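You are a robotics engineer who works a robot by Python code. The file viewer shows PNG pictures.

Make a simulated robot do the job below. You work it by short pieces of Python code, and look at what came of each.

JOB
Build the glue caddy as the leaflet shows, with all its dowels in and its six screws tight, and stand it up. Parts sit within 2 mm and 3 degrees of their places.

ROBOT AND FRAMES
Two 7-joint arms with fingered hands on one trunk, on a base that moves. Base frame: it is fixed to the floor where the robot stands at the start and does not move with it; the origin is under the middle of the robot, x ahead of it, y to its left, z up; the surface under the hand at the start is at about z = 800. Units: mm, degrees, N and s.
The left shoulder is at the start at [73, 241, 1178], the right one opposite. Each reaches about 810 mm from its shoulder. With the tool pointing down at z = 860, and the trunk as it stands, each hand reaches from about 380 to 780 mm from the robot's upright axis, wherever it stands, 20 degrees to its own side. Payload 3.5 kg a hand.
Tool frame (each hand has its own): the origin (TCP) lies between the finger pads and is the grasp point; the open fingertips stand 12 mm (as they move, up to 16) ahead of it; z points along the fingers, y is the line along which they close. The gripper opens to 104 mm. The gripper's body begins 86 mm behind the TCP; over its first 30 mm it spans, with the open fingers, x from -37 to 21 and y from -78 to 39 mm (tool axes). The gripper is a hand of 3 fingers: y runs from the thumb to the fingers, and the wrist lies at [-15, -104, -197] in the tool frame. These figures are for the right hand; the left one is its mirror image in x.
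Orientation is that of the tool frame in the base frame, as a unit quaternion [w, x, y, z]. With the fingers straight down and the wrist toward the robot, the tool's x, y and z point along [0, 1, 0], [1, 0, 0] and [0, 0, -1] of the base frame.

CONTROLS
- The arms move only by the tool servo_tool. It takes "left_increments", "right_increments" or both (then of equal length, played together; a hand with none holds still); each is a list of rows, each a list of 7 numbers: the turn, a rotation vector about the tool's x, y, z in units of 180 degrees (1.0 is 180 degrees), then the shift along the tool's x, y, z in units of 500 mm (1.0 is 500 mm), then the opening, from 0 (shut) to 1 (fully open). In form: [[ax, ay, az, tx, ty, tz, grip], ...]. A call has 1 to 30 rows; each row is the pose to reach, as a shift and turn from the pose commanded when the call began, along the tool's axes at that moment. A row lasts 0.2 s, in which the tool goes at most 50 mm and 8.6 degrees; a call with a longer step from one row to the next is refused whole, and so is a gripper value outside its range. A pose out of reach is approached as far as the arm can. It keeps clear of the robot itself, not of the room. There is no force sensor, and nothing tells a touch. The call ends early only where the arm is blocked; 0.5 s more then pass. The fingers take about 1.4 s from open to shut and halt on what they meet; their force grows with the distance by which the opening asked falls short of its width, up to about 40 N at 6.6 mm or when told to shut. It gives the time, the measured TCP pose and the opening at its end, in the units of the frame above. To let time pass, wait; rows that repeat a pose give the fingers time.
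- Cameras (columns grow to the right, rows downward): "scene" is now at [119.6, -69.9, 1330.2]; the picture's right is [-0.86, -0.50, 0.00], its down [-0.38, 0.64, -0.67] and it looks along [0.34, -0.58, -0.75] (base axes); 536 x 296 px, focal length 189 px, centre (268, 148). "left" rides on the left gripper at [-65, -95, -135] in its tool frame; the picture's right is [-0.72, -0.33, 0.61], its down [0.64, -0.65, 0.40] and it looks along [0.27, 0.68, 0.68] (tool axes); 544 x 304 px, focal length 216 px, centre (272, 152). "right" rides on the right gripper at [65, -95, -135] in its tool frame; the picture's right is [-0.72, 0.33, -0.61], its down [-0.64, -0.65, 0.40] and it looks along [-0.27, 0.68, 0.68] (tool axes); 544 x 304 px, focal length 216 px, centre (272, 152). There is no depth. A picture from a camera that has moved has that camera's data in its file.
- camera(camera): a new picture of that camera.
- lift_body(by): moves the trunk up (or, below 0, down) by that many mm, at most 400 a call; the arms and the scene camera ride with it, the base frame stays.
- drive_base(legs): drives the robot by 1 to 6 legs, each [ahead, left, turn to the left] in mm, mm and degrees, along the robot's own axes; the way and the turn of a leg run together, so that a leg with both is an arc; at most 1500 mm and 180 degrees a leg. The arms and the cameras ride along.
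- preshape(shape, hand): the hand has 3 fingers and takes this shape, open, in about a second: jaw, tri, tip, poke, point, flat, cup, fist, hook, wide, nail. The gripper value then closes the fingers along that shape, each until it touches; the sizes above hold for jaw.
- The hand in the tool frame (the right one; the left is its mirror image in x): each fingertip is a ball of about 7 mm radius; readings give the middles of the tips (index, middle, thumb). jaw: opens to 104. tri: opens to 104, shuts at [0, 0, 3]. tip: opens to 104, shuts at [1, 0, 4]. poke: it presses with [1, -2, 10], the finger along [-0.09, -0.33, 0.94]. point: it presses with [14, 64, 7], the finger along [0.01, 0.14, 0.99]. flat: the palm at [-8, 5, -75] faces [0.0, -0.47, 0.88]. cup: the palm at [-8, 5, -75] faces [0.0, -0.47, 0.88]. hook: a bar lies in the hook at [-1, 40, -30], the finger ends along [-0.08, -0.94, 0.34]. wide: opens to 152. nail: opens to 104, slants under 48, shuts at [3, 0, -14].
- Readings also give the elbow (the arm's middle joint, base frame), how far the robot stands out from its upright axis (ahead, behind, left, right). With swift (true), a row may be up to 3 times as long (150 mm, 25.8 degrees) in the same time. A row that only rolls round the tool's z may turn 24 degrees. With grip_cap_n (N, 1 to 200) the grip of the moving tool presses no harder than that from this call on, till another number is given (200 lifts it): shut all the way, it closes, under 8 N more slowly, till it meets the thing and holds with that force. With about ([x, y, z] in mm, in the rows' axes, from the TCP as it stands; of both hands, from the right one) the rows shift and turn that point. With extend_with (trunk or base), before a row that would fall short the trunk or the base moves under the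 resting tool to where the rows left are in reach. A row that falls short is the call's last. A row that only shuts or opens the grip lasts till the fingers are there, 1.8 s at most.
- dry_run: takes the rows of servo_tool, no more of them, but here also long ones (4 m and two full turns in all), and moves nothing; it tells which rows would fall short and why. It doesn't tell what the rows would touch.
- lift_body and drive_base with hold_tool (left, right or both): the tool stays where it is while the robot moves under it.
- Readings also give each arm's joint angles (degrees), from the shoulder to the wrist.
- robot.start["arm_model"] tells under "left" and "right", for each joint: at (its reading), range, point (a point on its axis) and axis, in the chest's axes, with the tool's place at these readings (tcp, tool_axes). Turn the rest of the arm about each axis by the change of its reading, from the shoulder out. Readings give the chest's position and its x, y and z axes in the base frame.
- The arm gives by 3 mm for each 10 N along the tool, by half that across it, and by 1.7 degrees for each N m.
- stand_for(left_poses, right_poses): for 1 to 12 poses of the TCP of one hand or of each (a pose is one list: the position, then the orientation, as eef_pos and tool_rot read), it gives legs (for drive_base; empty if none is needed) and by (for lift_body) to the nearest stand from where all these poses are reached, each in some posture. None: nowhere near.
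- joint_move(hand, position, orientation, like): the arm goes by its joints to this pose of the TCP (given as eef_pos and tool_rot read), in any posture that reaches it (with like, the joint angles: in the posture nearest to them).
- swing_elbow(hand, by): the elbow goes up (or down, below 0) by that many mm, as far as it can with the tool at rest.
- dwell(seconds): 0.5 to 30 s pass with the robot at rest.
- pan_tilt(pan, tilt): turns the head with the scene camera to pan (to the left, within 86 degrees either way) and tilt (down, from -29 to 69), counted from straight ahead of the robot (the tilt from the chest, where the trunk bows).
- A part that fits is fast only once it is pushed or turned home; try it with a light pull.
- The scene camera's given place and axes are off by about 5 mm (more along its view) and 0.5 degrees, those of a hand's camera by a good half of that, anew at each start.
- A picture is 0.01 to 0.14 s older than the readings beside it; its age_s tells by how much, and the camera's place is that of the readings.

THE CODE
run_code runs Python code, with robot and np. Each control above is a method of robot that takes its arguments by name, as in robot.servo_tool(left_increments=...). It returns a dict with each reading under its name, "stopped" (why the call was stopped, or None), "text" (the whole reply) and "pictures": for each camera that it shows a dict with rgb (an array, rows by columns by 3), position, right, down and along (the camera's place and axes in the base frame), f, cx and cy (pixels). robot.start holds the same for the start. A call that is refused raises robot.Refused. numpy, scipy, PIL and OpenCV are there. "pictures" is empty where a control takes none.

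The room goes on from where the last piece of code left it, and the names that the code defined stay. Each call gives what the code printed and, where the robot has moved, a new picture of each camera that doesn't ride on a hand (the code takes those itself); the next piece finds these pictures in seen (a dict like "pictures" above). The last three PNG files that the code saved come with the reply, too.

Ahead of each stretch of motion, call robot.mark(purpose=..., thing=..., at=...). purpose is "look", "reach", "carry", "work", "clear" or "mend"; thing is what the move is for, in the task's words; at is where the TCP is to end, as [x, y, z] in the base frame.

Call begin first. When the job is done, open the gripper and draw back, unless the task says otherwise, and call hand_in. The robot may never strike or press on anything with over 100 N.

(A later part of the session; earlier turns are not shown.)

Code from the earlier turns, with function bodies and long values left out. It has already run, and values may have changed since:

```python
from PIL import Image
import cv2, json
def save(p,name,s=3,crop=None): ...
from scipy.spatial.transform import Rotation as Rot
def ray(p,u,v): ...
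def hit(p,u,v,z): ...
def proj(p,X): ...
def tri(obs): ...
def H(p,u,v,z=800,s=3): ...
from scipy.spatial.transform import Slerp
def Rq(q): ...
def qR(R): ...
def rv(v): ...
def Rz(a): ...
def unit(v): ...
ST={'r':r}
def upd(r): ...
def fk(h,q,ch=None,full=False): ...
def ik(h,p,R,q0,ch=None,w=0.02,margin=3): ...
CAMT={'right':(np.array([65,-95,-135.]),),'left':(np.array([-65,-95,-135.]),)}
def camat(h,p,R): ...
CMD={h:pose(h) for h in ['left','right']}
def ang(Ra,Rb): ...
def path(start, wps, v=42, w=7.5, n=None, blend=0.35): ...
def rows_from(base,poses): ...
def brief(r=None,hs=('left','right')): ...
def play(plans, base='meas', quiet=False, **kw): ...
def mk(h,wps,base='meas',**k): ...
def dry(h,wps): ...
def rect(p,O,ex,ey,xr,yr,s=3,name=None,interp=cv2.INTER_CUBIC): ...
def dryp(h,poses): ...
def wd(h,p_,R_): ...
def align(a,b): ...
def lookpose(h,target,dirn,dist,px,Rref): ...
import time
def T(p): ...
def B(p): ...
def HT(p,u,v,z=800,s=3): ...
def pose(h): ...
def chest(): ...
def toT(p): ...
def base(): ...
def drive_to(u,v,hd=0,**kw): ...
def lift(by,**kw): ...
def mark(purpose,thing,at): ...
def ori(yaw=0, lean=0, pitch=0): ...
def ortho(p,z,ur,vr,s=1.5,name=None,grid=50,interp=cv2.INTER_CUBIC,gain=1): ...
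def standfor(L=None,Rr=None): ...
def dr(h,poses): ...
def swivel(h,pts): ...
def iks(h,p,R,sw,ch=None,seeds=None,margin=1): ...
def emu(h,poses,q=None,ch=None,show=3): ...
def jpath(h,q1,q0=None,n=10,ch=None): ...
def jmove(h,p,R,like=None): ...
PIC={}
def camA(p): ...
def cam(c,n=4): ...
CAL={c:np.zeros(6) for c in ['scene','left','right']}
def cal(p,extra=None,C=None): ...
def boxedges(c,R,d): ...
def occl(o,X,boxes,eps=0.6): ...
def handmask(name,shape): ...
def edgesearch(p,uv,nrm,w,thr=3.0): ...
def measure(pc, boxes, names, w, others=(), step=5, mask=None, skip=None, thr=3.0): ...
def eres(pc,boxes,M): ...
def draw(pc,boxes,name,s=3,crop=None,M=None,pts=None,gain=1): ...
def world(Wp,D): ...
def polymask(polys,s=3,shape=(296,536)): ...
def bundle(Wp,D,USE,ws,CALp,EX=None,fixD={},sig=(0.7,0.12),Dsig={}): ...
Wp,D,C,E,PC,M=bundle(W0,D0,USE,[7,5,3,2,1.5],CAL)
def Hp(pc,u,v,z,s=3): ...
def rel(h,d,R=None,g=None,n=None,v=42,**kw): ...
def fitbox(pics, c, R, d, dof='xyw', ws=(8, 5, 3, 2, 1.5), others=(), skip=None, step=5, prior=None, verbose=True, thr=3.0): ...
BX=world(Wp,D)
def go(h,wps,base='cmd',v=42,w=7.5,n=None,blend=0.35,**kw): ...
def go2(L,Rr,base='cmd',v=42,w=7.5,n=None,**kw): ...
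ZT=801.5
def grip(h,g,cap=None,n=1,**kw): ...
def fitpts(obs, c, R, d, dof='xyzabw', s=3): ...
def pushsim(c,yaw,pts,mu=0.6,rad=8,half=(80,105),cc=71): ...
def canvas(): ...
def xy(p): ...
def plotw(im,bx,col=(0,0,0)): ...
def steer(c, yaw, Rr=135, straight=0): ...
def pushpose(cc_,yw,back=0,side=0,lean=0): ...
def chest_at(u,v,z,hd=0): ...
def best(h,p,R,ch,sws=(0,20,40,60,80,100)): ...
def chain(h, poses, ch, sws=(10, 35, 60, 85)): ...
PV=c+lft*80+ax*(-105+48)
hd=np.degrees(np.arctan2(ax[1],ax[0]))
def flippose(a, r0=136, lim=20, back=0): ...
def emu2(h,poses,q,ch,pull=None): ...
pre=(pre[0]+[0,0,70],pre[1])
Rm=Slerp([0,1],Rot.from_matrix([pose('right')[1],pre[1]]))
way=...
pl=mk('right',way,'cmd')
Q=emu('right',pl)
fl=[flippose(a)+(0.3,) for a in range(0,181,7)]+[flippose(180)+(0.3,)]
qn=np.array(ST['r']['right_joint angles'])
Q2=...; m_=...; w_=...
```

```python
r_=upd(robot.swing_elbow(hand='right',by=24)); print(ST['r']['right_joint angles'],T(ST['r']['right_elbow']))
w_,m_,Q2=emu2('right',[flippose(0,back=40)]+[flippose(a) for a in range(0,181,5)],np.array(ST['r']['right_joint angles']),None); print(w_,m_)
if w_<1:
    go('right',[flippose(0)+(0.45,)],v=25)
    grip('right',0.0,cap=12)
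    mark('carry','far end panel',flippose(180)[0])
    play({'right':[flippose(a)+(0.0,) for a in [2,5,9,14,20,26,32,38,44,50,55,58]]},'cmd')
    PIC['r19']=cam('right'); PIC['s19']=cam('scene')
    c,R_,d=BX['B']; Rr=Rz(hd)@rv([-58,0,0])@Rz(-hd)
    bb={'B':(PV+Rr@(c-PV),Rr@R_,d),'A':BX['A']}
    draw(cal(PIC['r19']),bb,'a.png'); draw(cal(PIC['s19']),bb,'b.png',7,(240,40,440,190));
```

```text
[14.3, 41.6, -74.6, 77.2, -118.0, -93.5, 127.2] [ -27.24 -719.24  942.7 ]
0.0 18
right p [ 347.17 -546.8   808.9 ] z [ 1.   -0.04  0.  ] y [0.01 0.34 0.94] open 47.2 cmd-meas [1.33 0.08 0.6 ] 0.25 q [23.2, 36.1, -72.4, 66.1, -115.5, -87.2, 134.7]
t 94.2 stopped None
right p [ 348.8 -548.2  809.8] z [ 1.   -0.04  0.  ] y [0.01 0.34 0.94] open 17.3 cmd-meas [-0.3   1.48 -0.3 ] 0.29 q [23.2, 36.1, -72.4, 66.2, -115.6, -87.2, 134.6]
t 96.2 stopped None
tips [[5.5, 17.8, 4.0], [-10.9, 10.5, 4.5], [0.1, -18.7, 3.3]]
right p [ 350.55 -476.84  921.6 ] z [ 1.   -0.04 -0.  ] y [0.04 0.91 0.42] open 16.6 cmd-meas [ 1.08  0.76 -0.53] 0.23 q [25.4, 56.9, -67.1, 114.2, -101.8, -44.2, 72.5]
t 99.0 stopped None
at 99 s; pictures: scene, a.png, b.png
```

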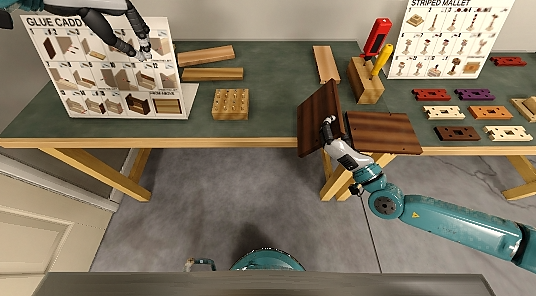

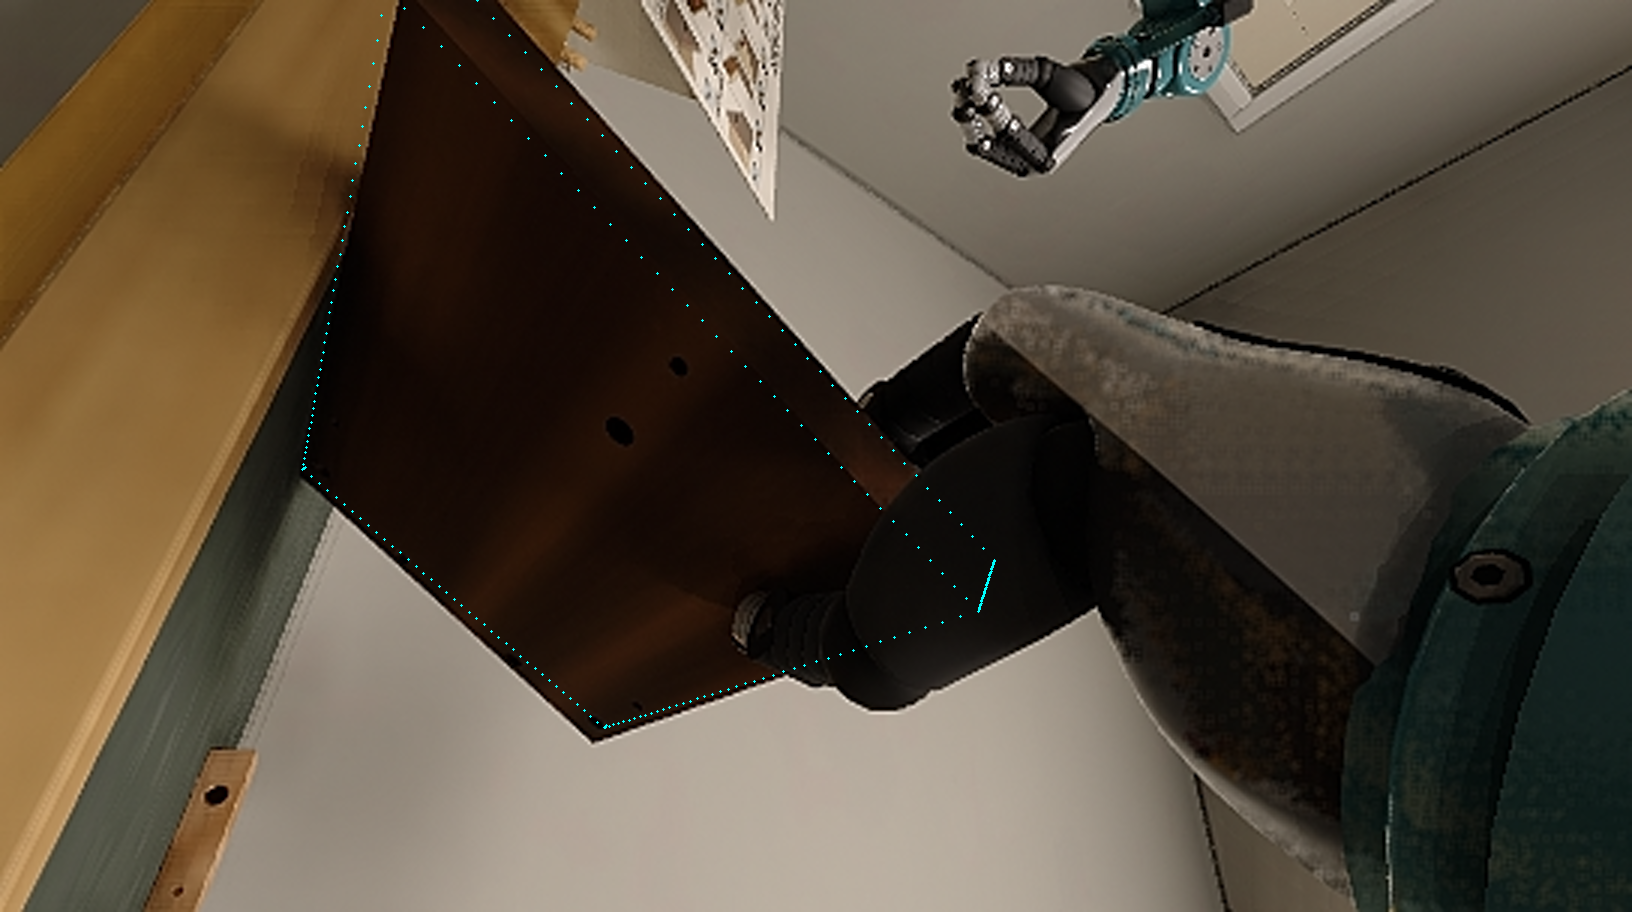

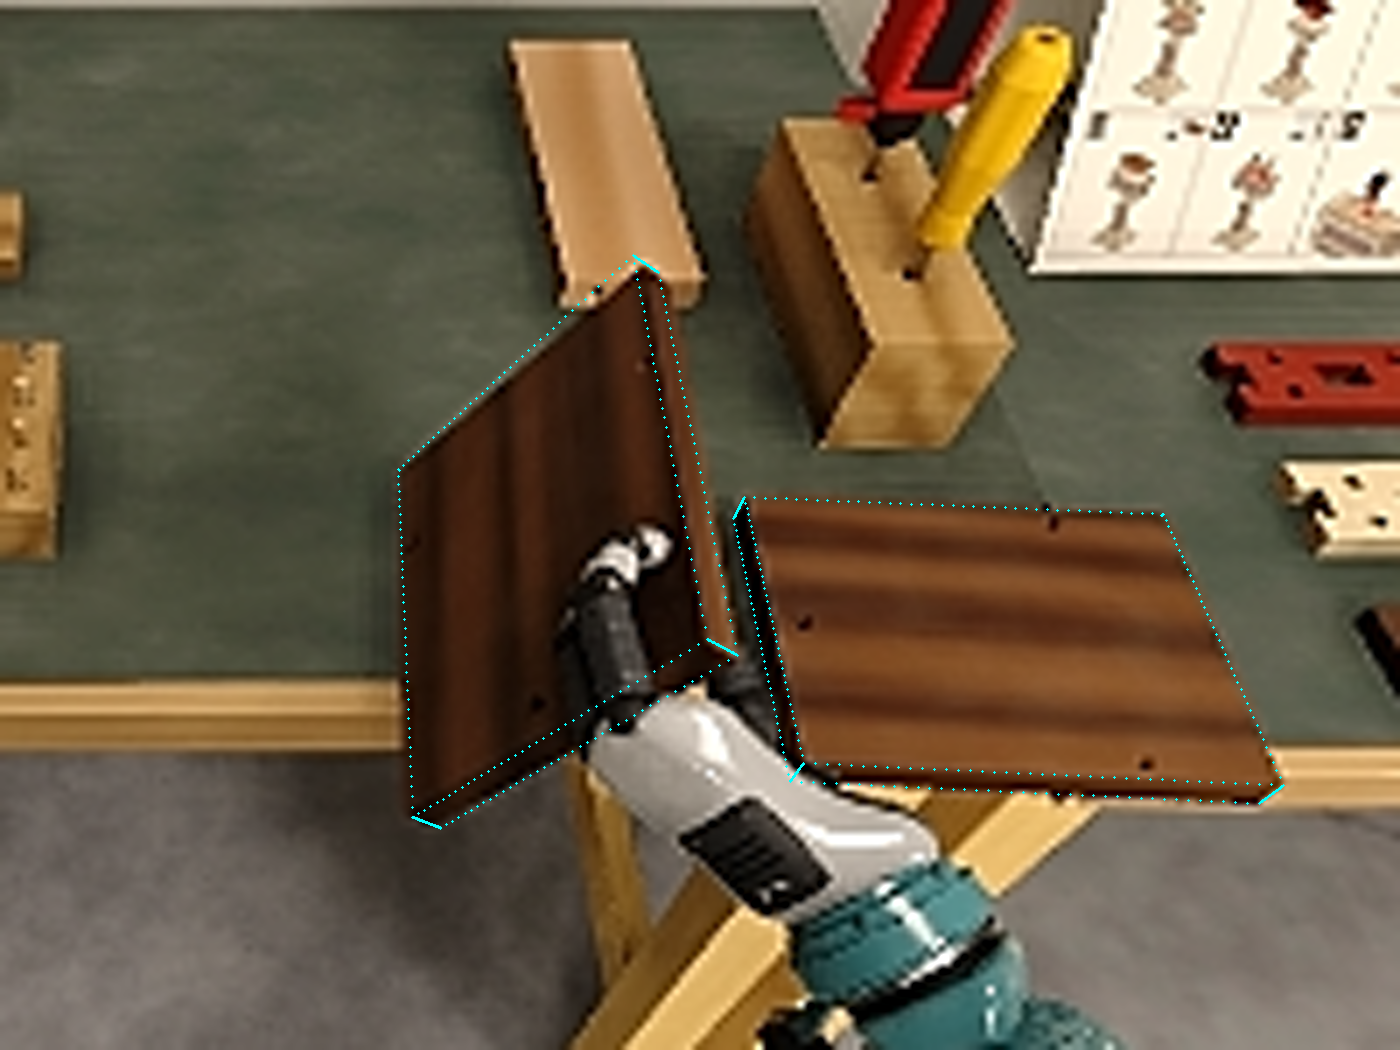

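```python
As=[61,66,72,78,84,90,96,102,108,114,120,126,132,138,144,150,156,161,166,170]
play({'right':[flippose(a,back=np.interp(a,[70,160],[0,8]))+(0.0,) for a in As]},'cmd')
PIC['s20']=cam('scene'); PIC['r20']=cam('right'); print(ST['r']['right_fingertips'])
Rr=Rz(hd)@rv([-170,0,0])@Rz(-hd); c,R_,d=BX['B']
c2=PV+Rz(hd)@(np.array([-8,16,0])+rv([-170,0,0])@(Rz(-hd)@(c-PV)-[0,0,16]))
bb={'B':(c2,Rr@R_,d),'K':BX['K']}
draw(cal(PIC['r20']),bb,'a.png'); draw(cal(PIC['s20']),bb,'b.png',7,(180,60,380,200));
```

```text
right p [ 351.04 -262.94  833.4 ] z [ 1.   -0.04  0.  ] y [ 0.02  0.46 -0.89] open 13.4 cmd-meas [ 2.09  0.84 -0.41] 0.62 q [54.7, 10.2, -96.7, 100.0, -12.9, -77.2, -59.5]
t 103.5 stopped None
[[5.6, 12.6, 2.4], [-11.0, 15.7, 5.8], [-0.9, -16.8, 2.5]]
at 104 s; pictures: scene, a.png, b.png
```

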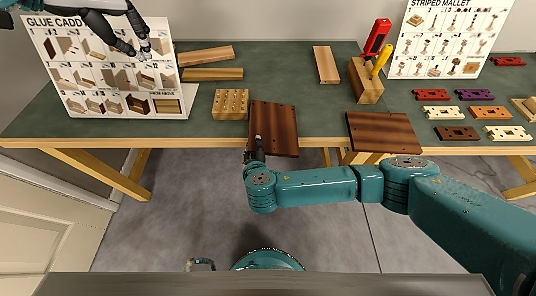

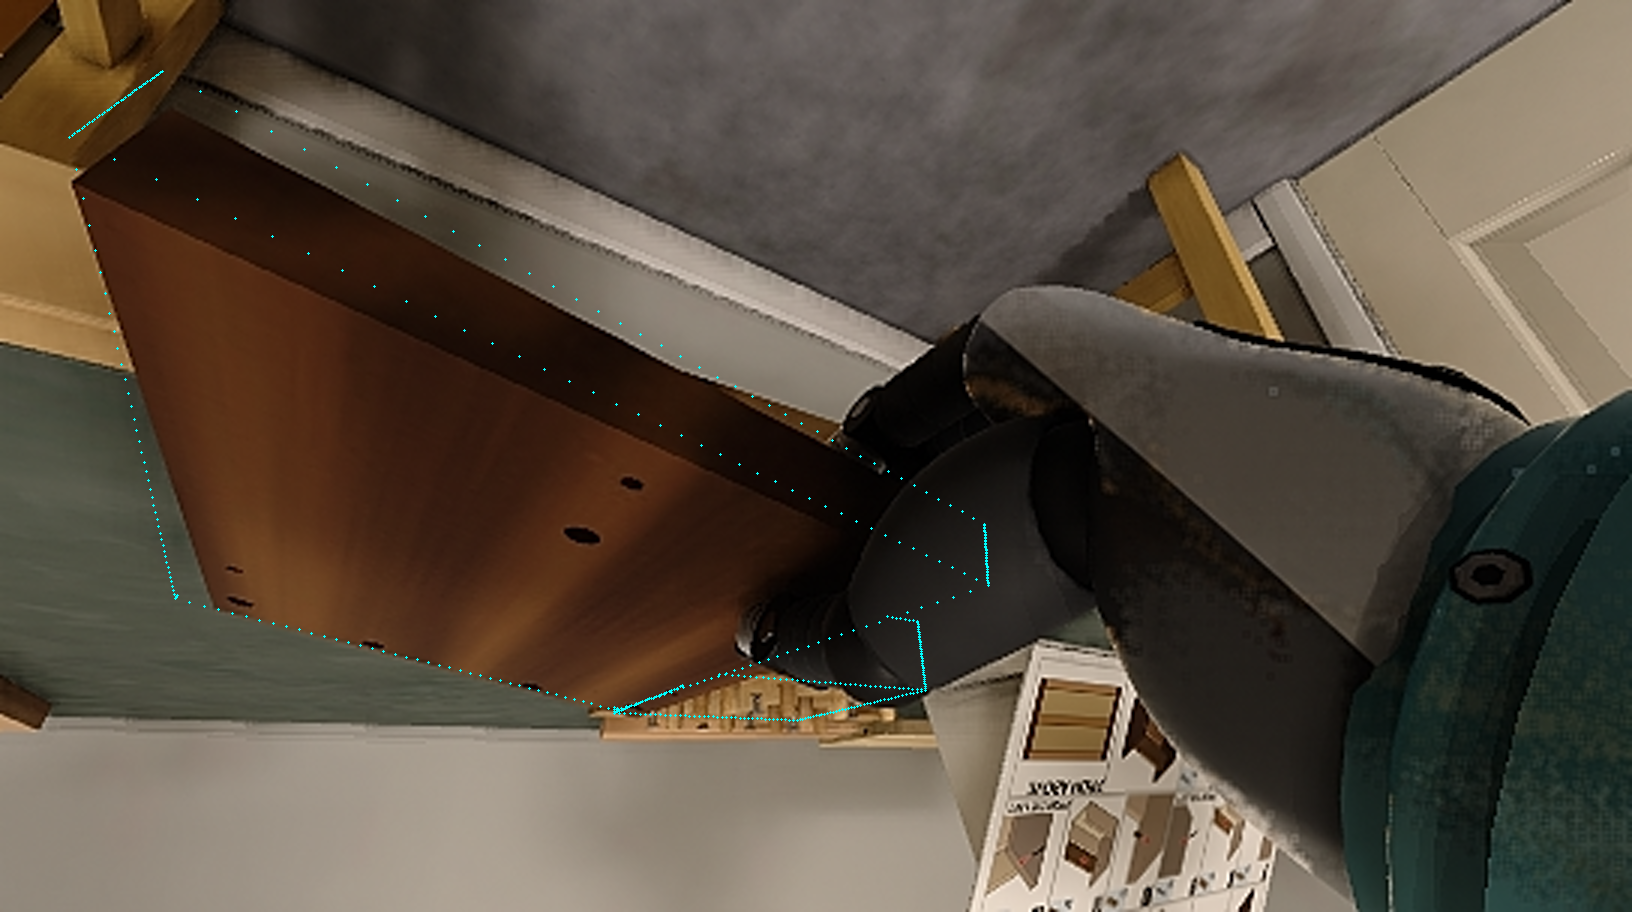

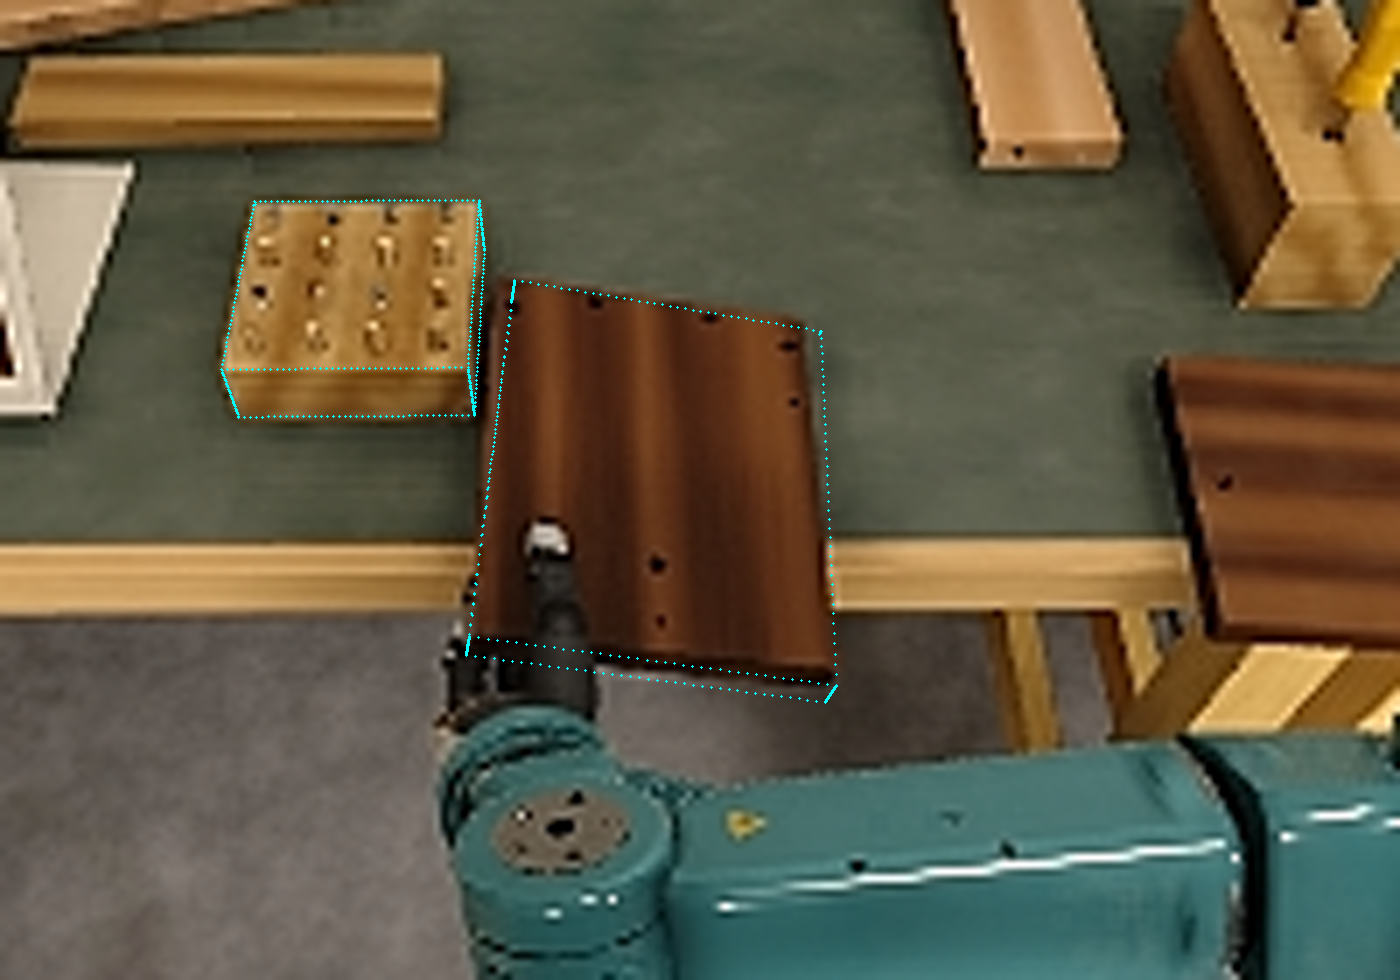

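```python
def fp(a,back=8,dv=0):
    p_,R_=flippose(a,back=back); return p_+[0,dv,0],R_
play({'right':[fp(173,8,-3)+(0,),fp(176,8,-7)+(0,),fp(178.5,8,-11)+(0,),fp(180,8,-13)+(0,)]},'cmd')
grip('right',0.45)
mark('clear','far end panel',fp(180,95,-13)[0])
go('right',[fp(180,95,-13)+(0.6,)],v=30)
PIC['s21']=cam('scene'); PIC['r21']=cam('right')
BX['B'],_=fitbox([cal(PIC['r21']),cal(PIC['s21'])],np.array([412,-322,ZT+8]),Rz(-87),(160,210,16),ws=(10,6,3,2,1.5))
bb={k:BX[k] for k in('B','K')}
draw(cal(PIC['r21']),bb,'a.png'); draw(cal(PIC['s21']),bb,'b.png',7,(180,60,380,200));
```

```text
right p [ 352.19 -270.98  809.  ] z [ 1.   -0.05 -0.  ] y [ 0.01  0.33 -0.94] open 14.4 cmd-meas [ 1.1  -0.67  0.5 ] 0.65 q [54.3, 8.6, -98.8, 95.4, -11.2, -79.0, -63.4]
t 104.8 stopped None
right p [ 352.22 -271.07  809.  ] z [ 1.   -0.05 -0.  ] y [ 0.01  0.34 -0.94] open 46.8 cmd-meas [ 1.07 -0.57  0.5 ] 0.32 q [54.2, 8.8, -98.7, 95.5, -11.6, -78.7, -62.9]
t 106.3 stopped None
tips [[5.7, 29.8, 3.8], [-10.9, 31.4, 3.6], [-0.4, -32.4, 3.2]]
right p [ 263.95 -269.78  808.9 ] z [ 1.   -0.04 -0.  ] y [ 0.01  0.34 -0.94] open 61.2 cmd-meas [2.43 1.99 0.6 ] 0.15 q [48.4, 8.0, -104.8, 105.7, -18.4, -91.9, -60.4]
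t 107.5 stopped None
fit [ 412.83 -324.45  809.5 ] turn [  0.    0.  -88.9] dx [ 0.83 -2.45 -1.9 ] sd [0.3  0.22 0.16] n [83, 51] med [0.12, 0.2]
at 108 s; pictures: scene, a.png, b.png
```

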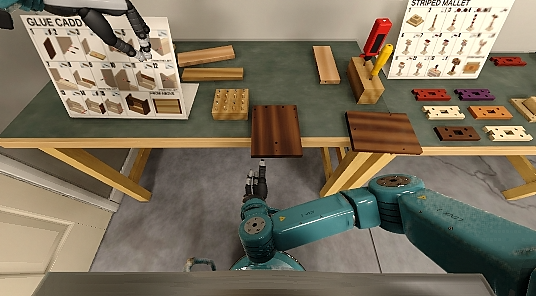

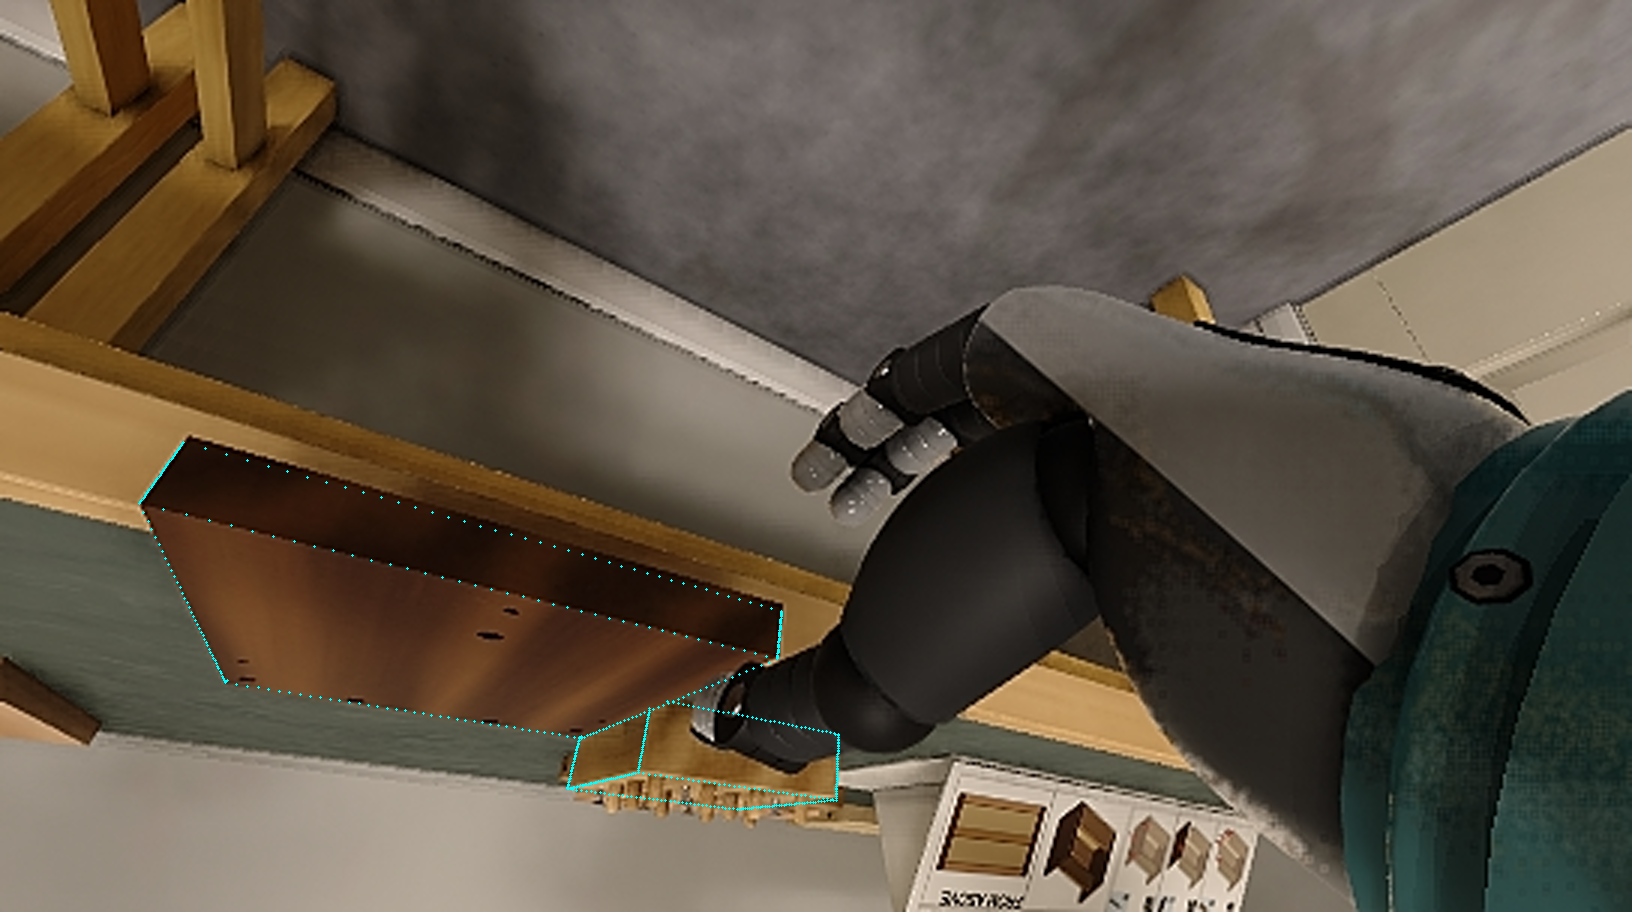

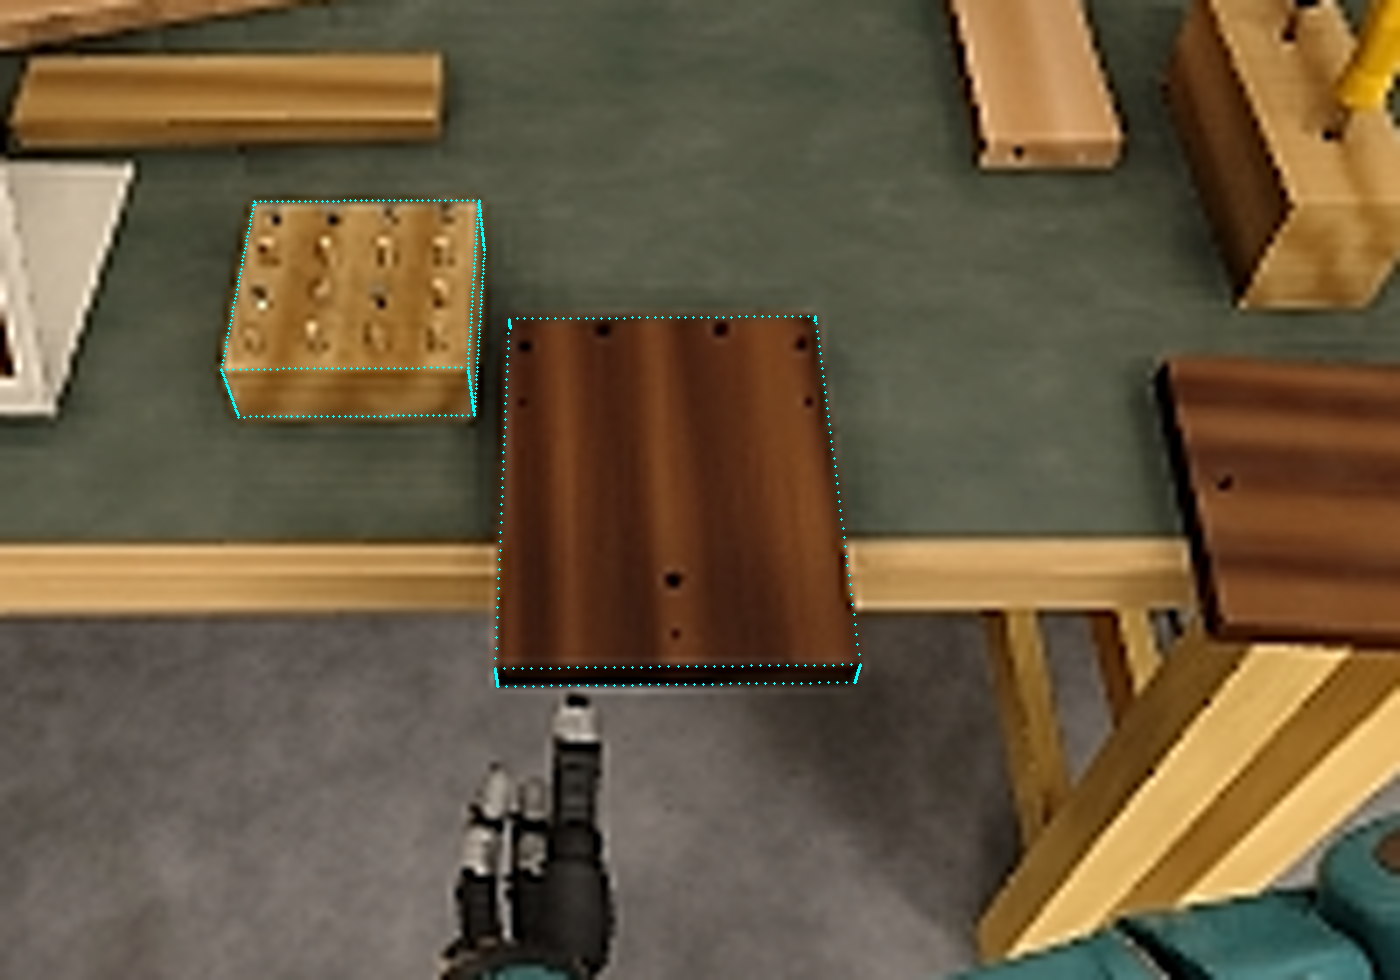

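```python
c,R_,d=BX['B']; Cn=c+R_@[-80,-105,0]; print(Cn)
th_=Cn+[-7.5,-45,0]; fi=Cn+[68,16,0]; mid=(th_+fi)/2; yaw=np.degrees(np.arctan2(*(fi-th_)[[1,0]])); g=(np.linalg.norm(fi-th_)-14)/104
m0=np.r_[mid[:2],0]; dl=np.array([438,-390,0])-c*[1,1,0]; print(m0,yaw,g,dl)
sl=Slerp([0,1],Rot.from_matrix([CMD['right'][1],ori(yaw)]))
wp=[([268,-270,880],sl(0.4).as_matrix(),g),(m0+[-9,9,870],ori(yaw),g),(m0+[-7,7,815],)]
pl=mk('right',wp,'cmd'); Q=emu('right',pl,show=4); dryp('right',pl+[(m0+dl+[0,0,815],ori(yaw),g)])
print([np.round(p_+R2@[0,60,4]) for p_,R2,_ in pl])
```

```text
[ 306.32 -246.48  809.5 ]
[ 336.57 -260.98    0.  ] 38.936374631488256 0.798683882602451 [ 25.17 -65.55   0.  ]
0 [ 266. -268.  815.] [  48.    7. -103.  106.  -17.  -93.  -59.] err 0.0 elbow [ 127. -550.  949.] sw 54
4 [ 267. -269.  852.] [  44.    4.  -86.  112.  -11. -100.  -48.] err 0.0 elbow [ 114. -533.  940.] sw 42
8 [ 275. -268.  877.] [  39.   -0.  -70.  113.   -6. -103.  -36.] err 0.0 elbow [ 101. -511.  932.] sw 31
12 [ 295. -262.  875.] [ 34.  -5. -54. 110.  -2. -99. -23.] err 0.0 elbow [  85. -492.  925.] sw 19
16 [ 316. -255.  872.] [ 30.  -9. -39. 107.   2. -94. -10.] err 0.0 elbow [  69. -473.  921.] sw 7
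20 [ 330. -254.  815.] [ 24.  -9. -32.  99.   4. -81.  -5.] err 0.0 elbow [  41. -475.  908.] sw 1
every row is in reach
right fingertips at the last pose, as now bent (base frame): [[253.0, -419.0, 812.0], [258.0, -435.0, 812.0], [181.0, -448.0, 813.0]]
[array([ 271., -245.,  759.]), array([ 271., -241.,  771.]), array([ 271., -237.,  782.]), array([ 272., -234.,  794.]), array([ 273., -230.,  807.]), array([ 275., -227.,  819.]), array([ 278., -224.,  829.]), array([ 282., -221.,  838.]), array([ 288., -219.,  845.]), array([ 295., -216.,  850.]), array([ 304., -214.,  853.]), array([ 312., -212.,  855.]), array([ 321., -211.,  858.]), array([ 330., -210.,  860.]), array([ 339., -210.,  862.]), array([ 347., -210.,  863.]), array([ 356., -211.,  865.]), array([ 365., -212.,  866.]), array([ 373., -214.,  863.]), array([ 376., -216.,  830.]), array([ 376., -216.,  811.])]
at 108 s; pictures: scene
```

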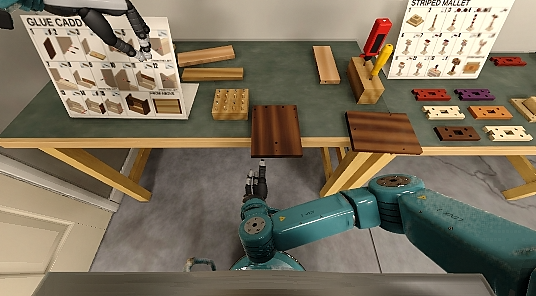

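```python
mark('reach','first end panel',m0+[-7,7,815])
play({'right':pl},'cmd',grip_cap_n=2)
mark('carry','first end panel',m0+dl+[0,0,815])
go('right',[(m0+dl+[1,-1,815],)],v=15)
mark('clear','first end panel',[420,-280,900])
go('right',[(m0+dl+[-5,5,845],None,g+0.05),([420,-300,900],ori(20),0.4)])
PIC['s22']=cam('scene'); PIC['r22']=cam('right')
ortho(cal(PIC['s22']),ZT+16,(280,700),(-700,-100),2.2,'a.png'); save(PIC['r22'],'b.png')
```

```text
right p [ 328.62 -255.47  814.4 ] z [-0.  0. -1.] y [ 0.78  0.63 -0.  ] open 83.8 cmd-meas [0.95 1.49 0.6 ] 0.34 q [38.6, 7.1, -52.2, 99.4, 18.3, -76.2, 18.6]
t 112.2 stopped None
right p [ 361.41 -329.6   814.7 ] z [-0.  0. -1.] y [ 0.77  0.63 -0.  ] open 83.7 cmd-meas [1.32 2.08 0.3 ] 0.41 q [39.2, 16.6, -46.0, 100.2, 28.1, -72.6, 11.1]
t 114.1 stopped None
right p [ 420.08 -302.29  898.5 ] z [ 0.  0. -1.] y [0.94 0.34 0.  ] open 44.8 cmd-meas [-0.08  2.29  1.5 ] 0.26 q [53.1, 6.7, -46.8, 93.4, 19.7, -86.2, 31.1]
t 115.6 stopped None
at 116 s; pictures: scene, a.png, b.png
```

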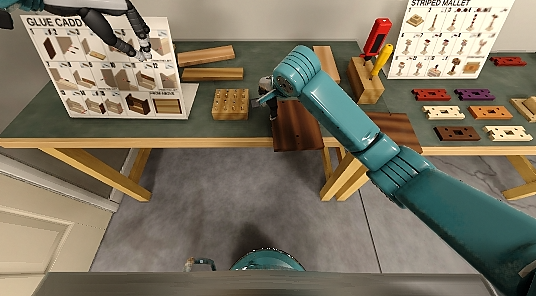

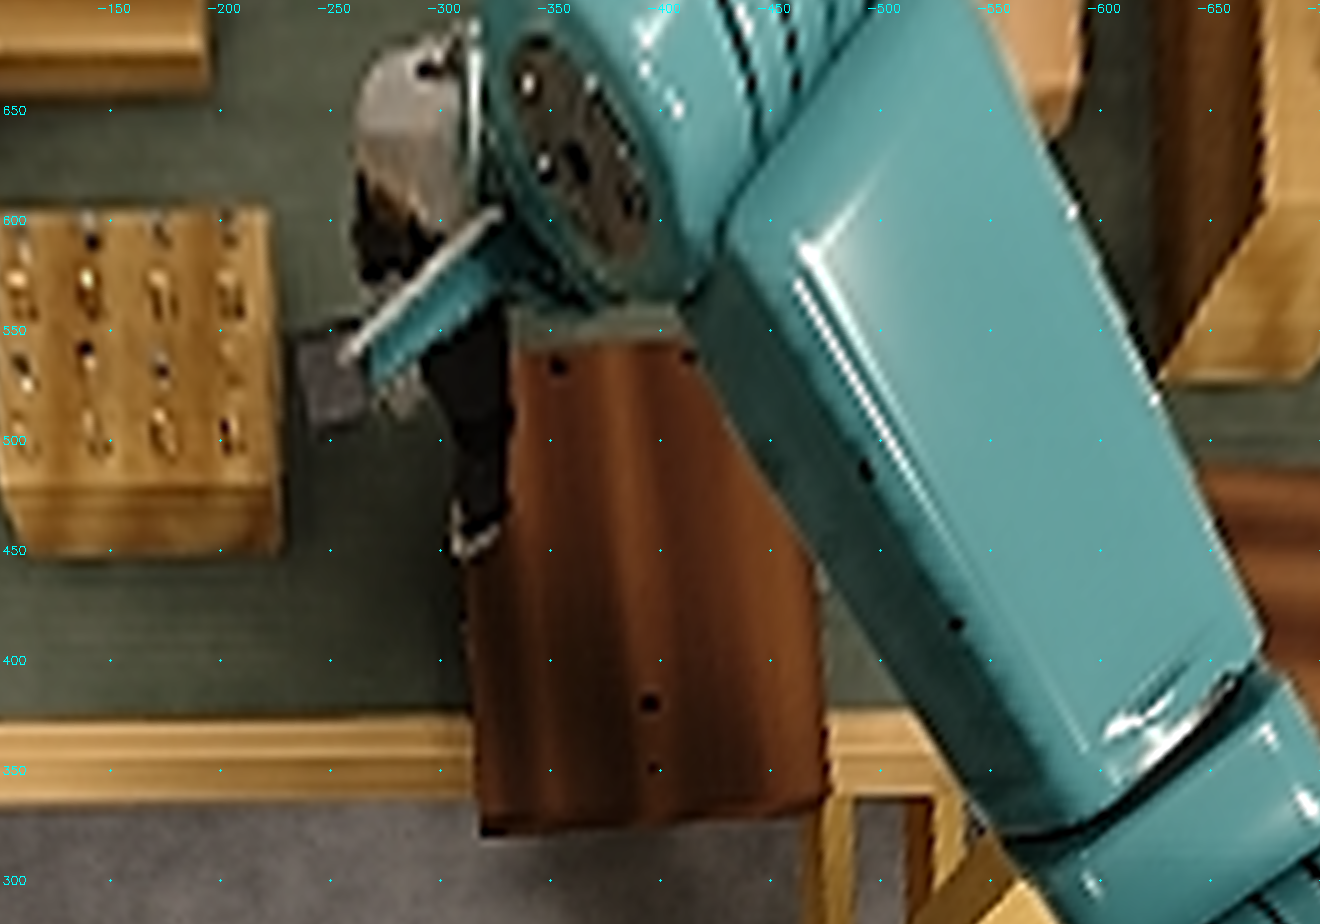

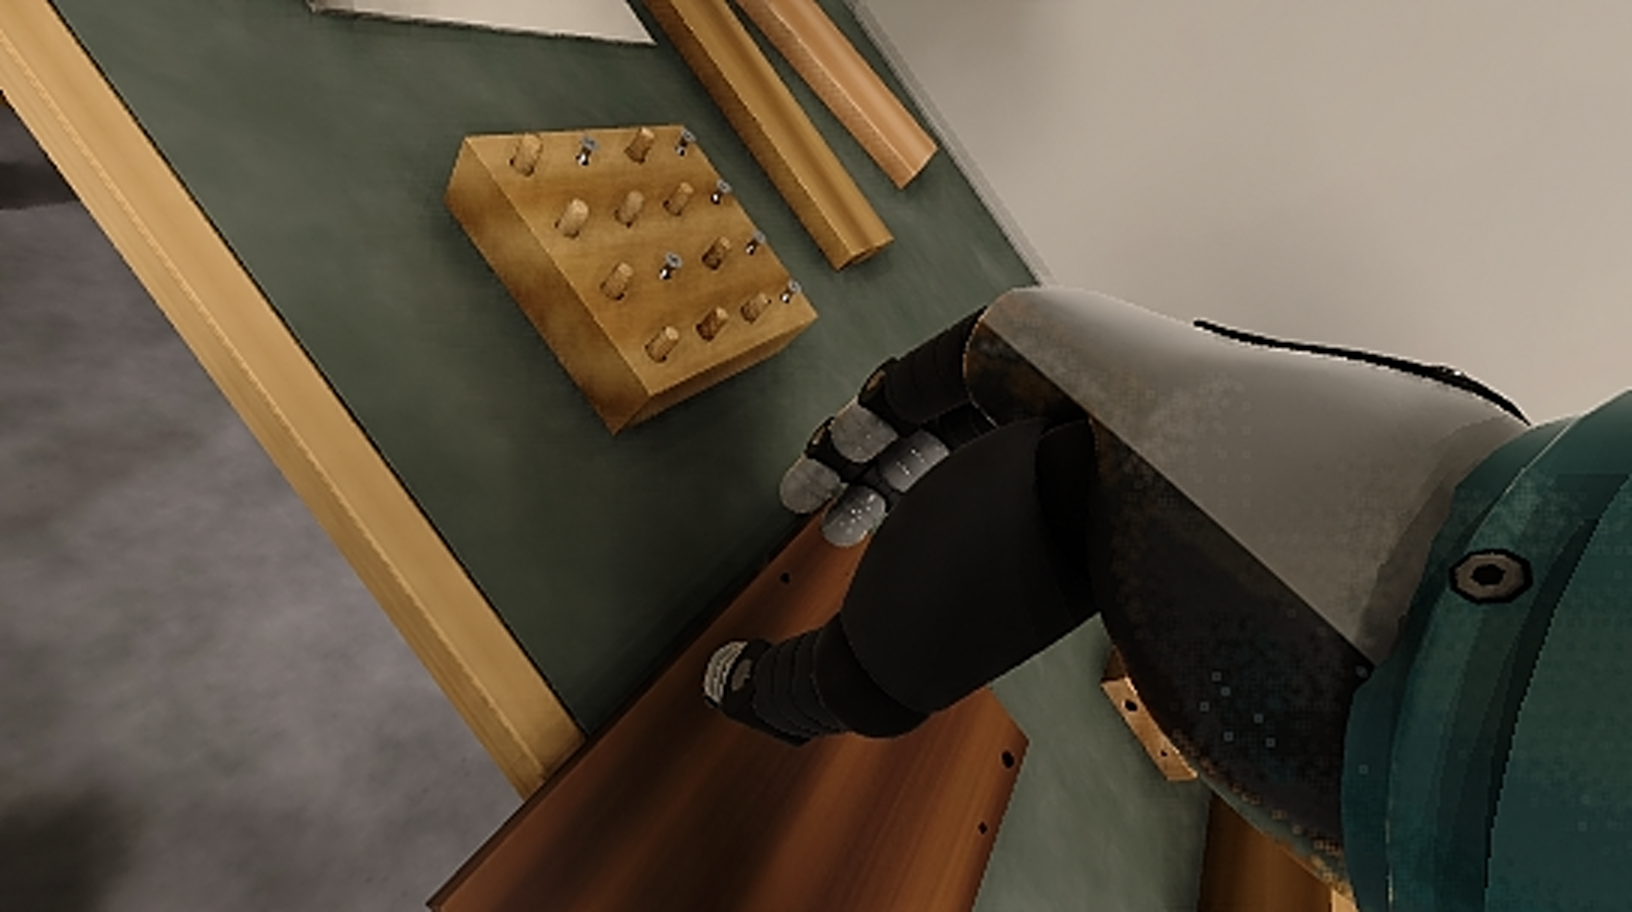

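```python
PIC['s22']['mask']=polymask([[(770,270),(870,130),(960,170),(1200,430),(1608,700),(1608,888),(1400,888),(1000,440),(880,290),(835,370),(800,360)]])
BX['B'],_=fitbox([cal(PIC['r22']),cal(PIC['s22'])],np.array([440,-390,ZT+8]),Rz(-85.5),(160,210,16),ws=(6,3,2,1.5))
W1={'K':Wp['K'],'TB':Wp['TB'],'R2':Wp['R2'],'R3':Wp['R3'],'H0':Wp['H'],'A0':Wp['A'],'B0':Wp['B'],'H1':[705.7,-66.8,2.17],'A2':[406.6,-679.4,-2.8],'A1':[406.2,-654.8,-3.1],'B3':[407.9,-493.3,-92.5],'B4':[412.8,-324.5,-88.9],
    'B5':[*BX['B'][0][:2],np.degrees(np.arctan2(BX['B'][1][1,0],BX['B'][1][0,0]))]}
def world(Wp,D):
    zt=D['zt'];th=D['th']; o={}
    for n,w in Wp.items():
        d={'A':(D['pw'],D['pl'],th),'B':(D['pw'],D['pl'],th),'H':(D['hw'],D['L'],th),'R':(D['rw'],D['L'],th),'K':(D['kw'],D['kw'],D['kh']),'T':(D['tw'],D['tl'],D['tz']),'F':(D['pw']-2*th,D['L'],th)}[n[0]]
        o[n]=(np.array([w[0],w[1],zt+d[2]/2]),Rz(w[2]),d)
    return o
USE={'r1':'A0 B0 H0 K TB','r2':'A0 B0 H0 K','r3':'A0 B0 H0','r4':'H0 B0 K A0','r5':'H0 K B0 R3','r6':'H0 R3 TB','r7':'R3 TB','r8':'H0 B0 TB','r9':'H0 B0','r11':'H1 R2 B0 R3','r13':'B0 R3 TB A1','r18':'B3','r21':'B4','r22':'K H1 R2 B5',
 'R0':'K H0 R2 R3','R3':'A0 R3 TB','S3':'A0 B0 H0 R2 R3 K TB','S1':'A0 B0 H0 K','S0':'A0 B0 H0 K R3 TB','L3':'A0 B0 H0 K R2','l13':'B0 H1 K R2 R3','l14':'B0 R2','l17':'B3 A2 K TB R3','s13':'A1 B0 H1 K R2 R3 TB','s17':'B3 A2 K R3 TB','s21':'B4 A2 K R3 TB H1','s12':'K H1 R2'}
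def bundle(Wp,D,USE,ws,CALp,EX=None,fixD={},sig=(0.7,0.12),step=7):
    names=list(Wp);dk=list(D);pk=list(USE);ck=['scene','left','right']
    EX=EX or {}
    x=np.r_[np.ravel([Wp[n] for n in names]),[D[k] for k in dk],np.ravel([CALp[c] for c in ck]),np.ravel([EX.get(k,np.zeros(6)) for k in pk])].astype(float)
    iD=3*len(names);iC=iD+len(dk);iE=iC+18
    def un(x):
        return {n:x[3*j:3*j+3] for j,n in enumerate(names)},dict(zip(dk,x[iD:iC])),{c:x[iC+6*j:iC+6*j+6] for j,c in enumerate(ck)},{k:x[iE+6*j:iE+6*j+6] for j,k in enumerate(pk)}
    def one(x,k):
        Wp,D,C,E=un(x); return cal(PIC[k],E[k],C),world({n:Wp[n] for n in USE[k].split()},D)
    for w in ws:
        M={k:measure(*one(x,k),USE[k].split(),w,step=step) for k in pk}; sc=max(w/5,0.35)
        for it in range(3):
            Hs=np.zeros((len(x),len(x)));gs=np.zeros(len(x))
            for j,k in enumerate(pk):
                idx=[3*names.index(n)+i for n in USE[k].split() for i in range(3)]+list(range(iD,iC))+[iC+6*ck.index(PIC[k]['name'])+i for i in range(6)]+[iE+6*j+i for i in range(6)]
                e=eres(*one(x,k),M[k]); J=np.zeros((len(e),len(idx)))
                for a,i in enumerate(idx[:-6]):
                    y=x.copy();y[i]+=0.02; J[:,a]=(eres(*one(y,k),M[k])-e)/0.02
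                J[:,-6:]=J[:,-12:-6]; wt=1/(1+(e/sc)**2)/0.8**2
                Hs[np.ix_(idx,idx)]+=J.T@(J*wt[:,None]); gs[idx]+=J.T@(wt*e)
            pr=np.zeros(len(x));mu=x.copy(); pr[:iC]=1/50**2
            pr[iC:iE]=1/np.array([4,4,6,.5,.5,.5]+[2.5,2.5,3,.3,.3,.3]*2)**2; pr[iE:]=np.tile(1/np.repeat(sig,3)**2,len(pk)); mu[iC:]=0
            for k,v in fixD.items(): pr[iD+dk.index(k)]=1/0.05**2; mu[iD+dk.index(k)]=v
            Hs+=np.diag(pr); gs+=pr*(x-mu); x=x-np.linalg.solve(Hs,gs)
    Wp,D,C,E=un(x); sW,sD,sC,sE=un(np.sqrt(np.diag(np.linalg.inv(Hs))))
    for k in pk: e=eres(*one(x,k),M[k]); print(k,len(e),np.median(np.abs(e)).round(2),E[k],end=' | ')
    print(); print({k:(round(float(v),1),round(float(sD[k]),1)) for k,v in D.items()}); print(Wp); print(C,sC)
    return Wp,D,C,E
t0=time.time()
W2,D2,C2,E2=bundle(W1,D,USE,[5,3,2,1.5],CAL); print(time.time()-t0)
```

```text
fit [ 438.38 -391.76  809.5 ] turn [  0.     0.   -86.45] dx [-1.62 -1.76 -0.95] sd [0.95 0.27 0.2 ] n [46, 35] med [0.18, 0.23]
r1 307 0.12 [ 0.18  0.06 -0.79  0.1  -0.   -0.09] | r2 262 0.1 [-0.44  0.02  0.24 -0.09 -0.04  0.04] | r3 211 0.17 [-0.49  1.11  0.12 -0.02  0.01  0.01] | r4 243 0.17 [ 0.12  0.16 -0.22 -0.05  0.06  0.07] | r5 229 0.11 [ 0.87 -0.33  0.4  -0.01  0.09  0.01] | r6 153 0.11 [ 0.33 -0.1  -0.27  0.01  0.03 -0.02] | r7 74 0.07 [ 0.19 -0.14 -0.3   0.05  0.05 -0.02] | r8 173 0.15 [-0.78  0.42 -0.1  -0.02 -0.14 -0.12] | r9 168 0.1 [-0.14 -0.29  0.82 -0.04  0.   -0.04] | r11 249 0.11 [ 0.18 -0.31 -0.25  0.02 -0.02  0.1 ] | r13 178 0.07 [ 0.18 -0.24  0.2   0.05  0.08  0.01] | r18 61 0.32 [-0.43 -0.11 -0.1  -0.01 -0.08  0.02] | r21 79 0.13 [-0.26  0.15 -0.04 -0.04 -0.02  0.02] | r22 193 0.12 [ 0.27 -0.19  0.34 -0.05 -0.04  0.01] | R0 158 0.09 [ 0.47 -0.   -0.02  0.06  0.04  0.04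] | R3 129 0.11 [-0.18 -0.09  0.01  0.01 -0.03  0.01] | S3 219 0.13 [ 0.05  0.11 -0.05 -0.02  0.    0.01] | S1 181 0.13 [ 0.09 -0.03  0.11 -0.02 -0.02 -0.  ] | S0 149 0.1 [-0.13 -0.08  0.04  0.02 -0.03  0.  ] | L3 237 0.24 [-0.38 -0.08 -0.06  0.01 -0.08 -0.03] | l13 201 0.24 [-0.07  0.57 -0.22 -0.08  0.05  0.07] | l14 80 0.07 [ 0.24  0.16  0.5  -0.05  0.01 -0.  ] | l17 183 0.38 [ 0.18 -0.3  -0.18  0.12  0.03 -0.02] | s13 346 0.12 [ 0.01  0.04  0.15  0.01 -0.01  0.02] | s17 181 0.14 [ 0.09  0.04 -0.11  0.    0.02 -0.03] | s21 207 0.14 [-0.03 -0.06 -0.11  0.01  0.01 -0.01] | s12 139 0.16 [-0.05 -0.08  0.08 -0.    0.02 -0.01] | 
{'zt': (800.3, 0.6), 'th': (17.1, 0.1), 'pl': (210.5, 0.3), 'pw': (160.4, 0.2), 'L': (249.4, 0.4), 'rw': (79.9, 0.3), 'hw': (59.4, 0.1), 'kw': (120.4, 0.2), 'kh': (35.4, 0.2), 'tl': (190.0, 0.7), 'tw': (70.5, 0.3), 'tz': (69.4, 0.3)}
{'K': array([ 524.45, -164.7 ,    0.91]), 'TB': array([ 640.83, -670.62,   90.45]), 'R2': array([838.79, -13.91,  16.2 ]), 'R3': array([ 784.35, -550.74,   90.43]), 'H0': array([ 643.85, -287.77,    2.26]), 'A0': array([ 497.17, -414.04,    0.32]), 'B0': array([ 852.49, -303.95,  -17.54]), 'H1': array([706.86, -66.8 ,   1.83]), 'A2': array([ 407.59, -680.18,   -2.89]), 'A1': array([ 407.2 , -654.1 ,   -2.74]), 'B3': array([ 408.02, -494.79,  -92.81]), 'B4': array([ 413.99, -324.12,  -88.91]), 'B5': array([ 440.82, -391.28,  -86.08])}
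{'scene': array([ 1.16, -1.96,  7.65,  0.01, -0.06, -0.29]), 'left': array([-0.31,  4.56,  0.79,  0.08,  0.08,  0.08]), 'right': array([ 0.84,  1.72,  0.68, -0.18,  0.03,  0.37])} {'scene': array([0.8 , 0.8 , 0.88, 0.08, 0.07, 0.07]), 'left': array([0.77, 0.83, 0.79, 0.1 , 0.09, 0.09]), 'right': array([0.57, 0.4 , 0.6 , 0.05, 0.05, 0.05])}
20.176055431365967
at 116 s; pictures: none, as the robot has not moved
```

```python
CAL.update(C2); ZT=800.3
OFF={}
for h in('right','left'):
    a=[];b=[];rr=[]
    for k,p_ in PIC.items():
        if p_['name']==h and 'cmd' in p_:
            t,R_=p_['tool']; a.append(R_.T@(p_['position']-t)); rr.append(np.degrees(Rot.from_matrix(CAMT[h][1].T@R_.T@camA(p_)).as_rotvec())); t,R_=p_['cmd']; b.append(R_.T@(p_['position']-t))
    print(h,len(a),np.mean(a,0),np.std(a,0),'cmd',np.median(b,0),np.std(b,0),np.mean(rr,0),np.std(rr,0))
    OFF[h]=(np.mean(a,0),CAMT[h][1]@rv(np.mean(rr,0)))
pc=cal(PIC['r21'],E2['r21']); bw=world(W2,D2); c,R_,d=bw['B4']
im1=rect(pc,c+R_@[0,-105.2,0]-[0,0,d[2]/2],-R_[:,0]*-1,np.array([0,0,1.]),(-90,90),(-6,26),8)
pc=cal(PIC['r7'],E2['r7']); c,R_,d=bw['R3']; O_=c+R_@[0,125,0]-[0,0,d[2]/2]
im2=rect(pc,O_,-R_[:,0],np.array([0,0,1.]),(-90,90),(-6,26),8)
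im=np.vstack([np.clip(im1*2.,0,255).astype(np.uint8),im2]).copy()
for y0 in(0,256):
    for z in range(0,22,2): cv2.line(im,(0,y0+(26-z)*8),(1440 if z==0 else 40,y0+(26-z)*8),(0,255,255),1); cv2.putText(im,str(z),(42,y0+(26-z)*8+4),0,.4,(0,255,255),1)
    for x in range(-80,81,10): cv2.putText(im,str(x),((x+90)*8-8,y0+12),0,.4,(0,255,255),1); cv2.line(im,((x+90)*8,y0+14),((x+90)*8,y0+30),(0,255,255),1)
Image.fromarray(im).save('a.png')
ortho(cal(PIC['r22'],E2['r22']),ZT+35.3,(450,610),(-235,-85),6,'b.png',grid=15);
ortho(cal(PIC['r20']),ZT+18,(300,330),(-235,-205),2,'c.png');
save(PIC['r1'],'c.png',14,(0,0,100,70))
```

```text
right 16 [  65.14  -94.93 -135.57] [0.9  1.09 1.05] cmd [  65.39  -95.17 -135.74] [1.25 1.06 1.95] [ 0.02 -0.1  -0.08] [0.06 0.08 0.09]
left 5 [ -64.33  -94.5  -134.45] [1.53 0.85 1.12] cmd [ -65.83  -94.17 -134.16] [0.87 0.92 1.26] [-0.12  0.03 -0.04] [0.02 0.08 0.03]
at 116 s; pictures: a.png, b.png, c.png
```

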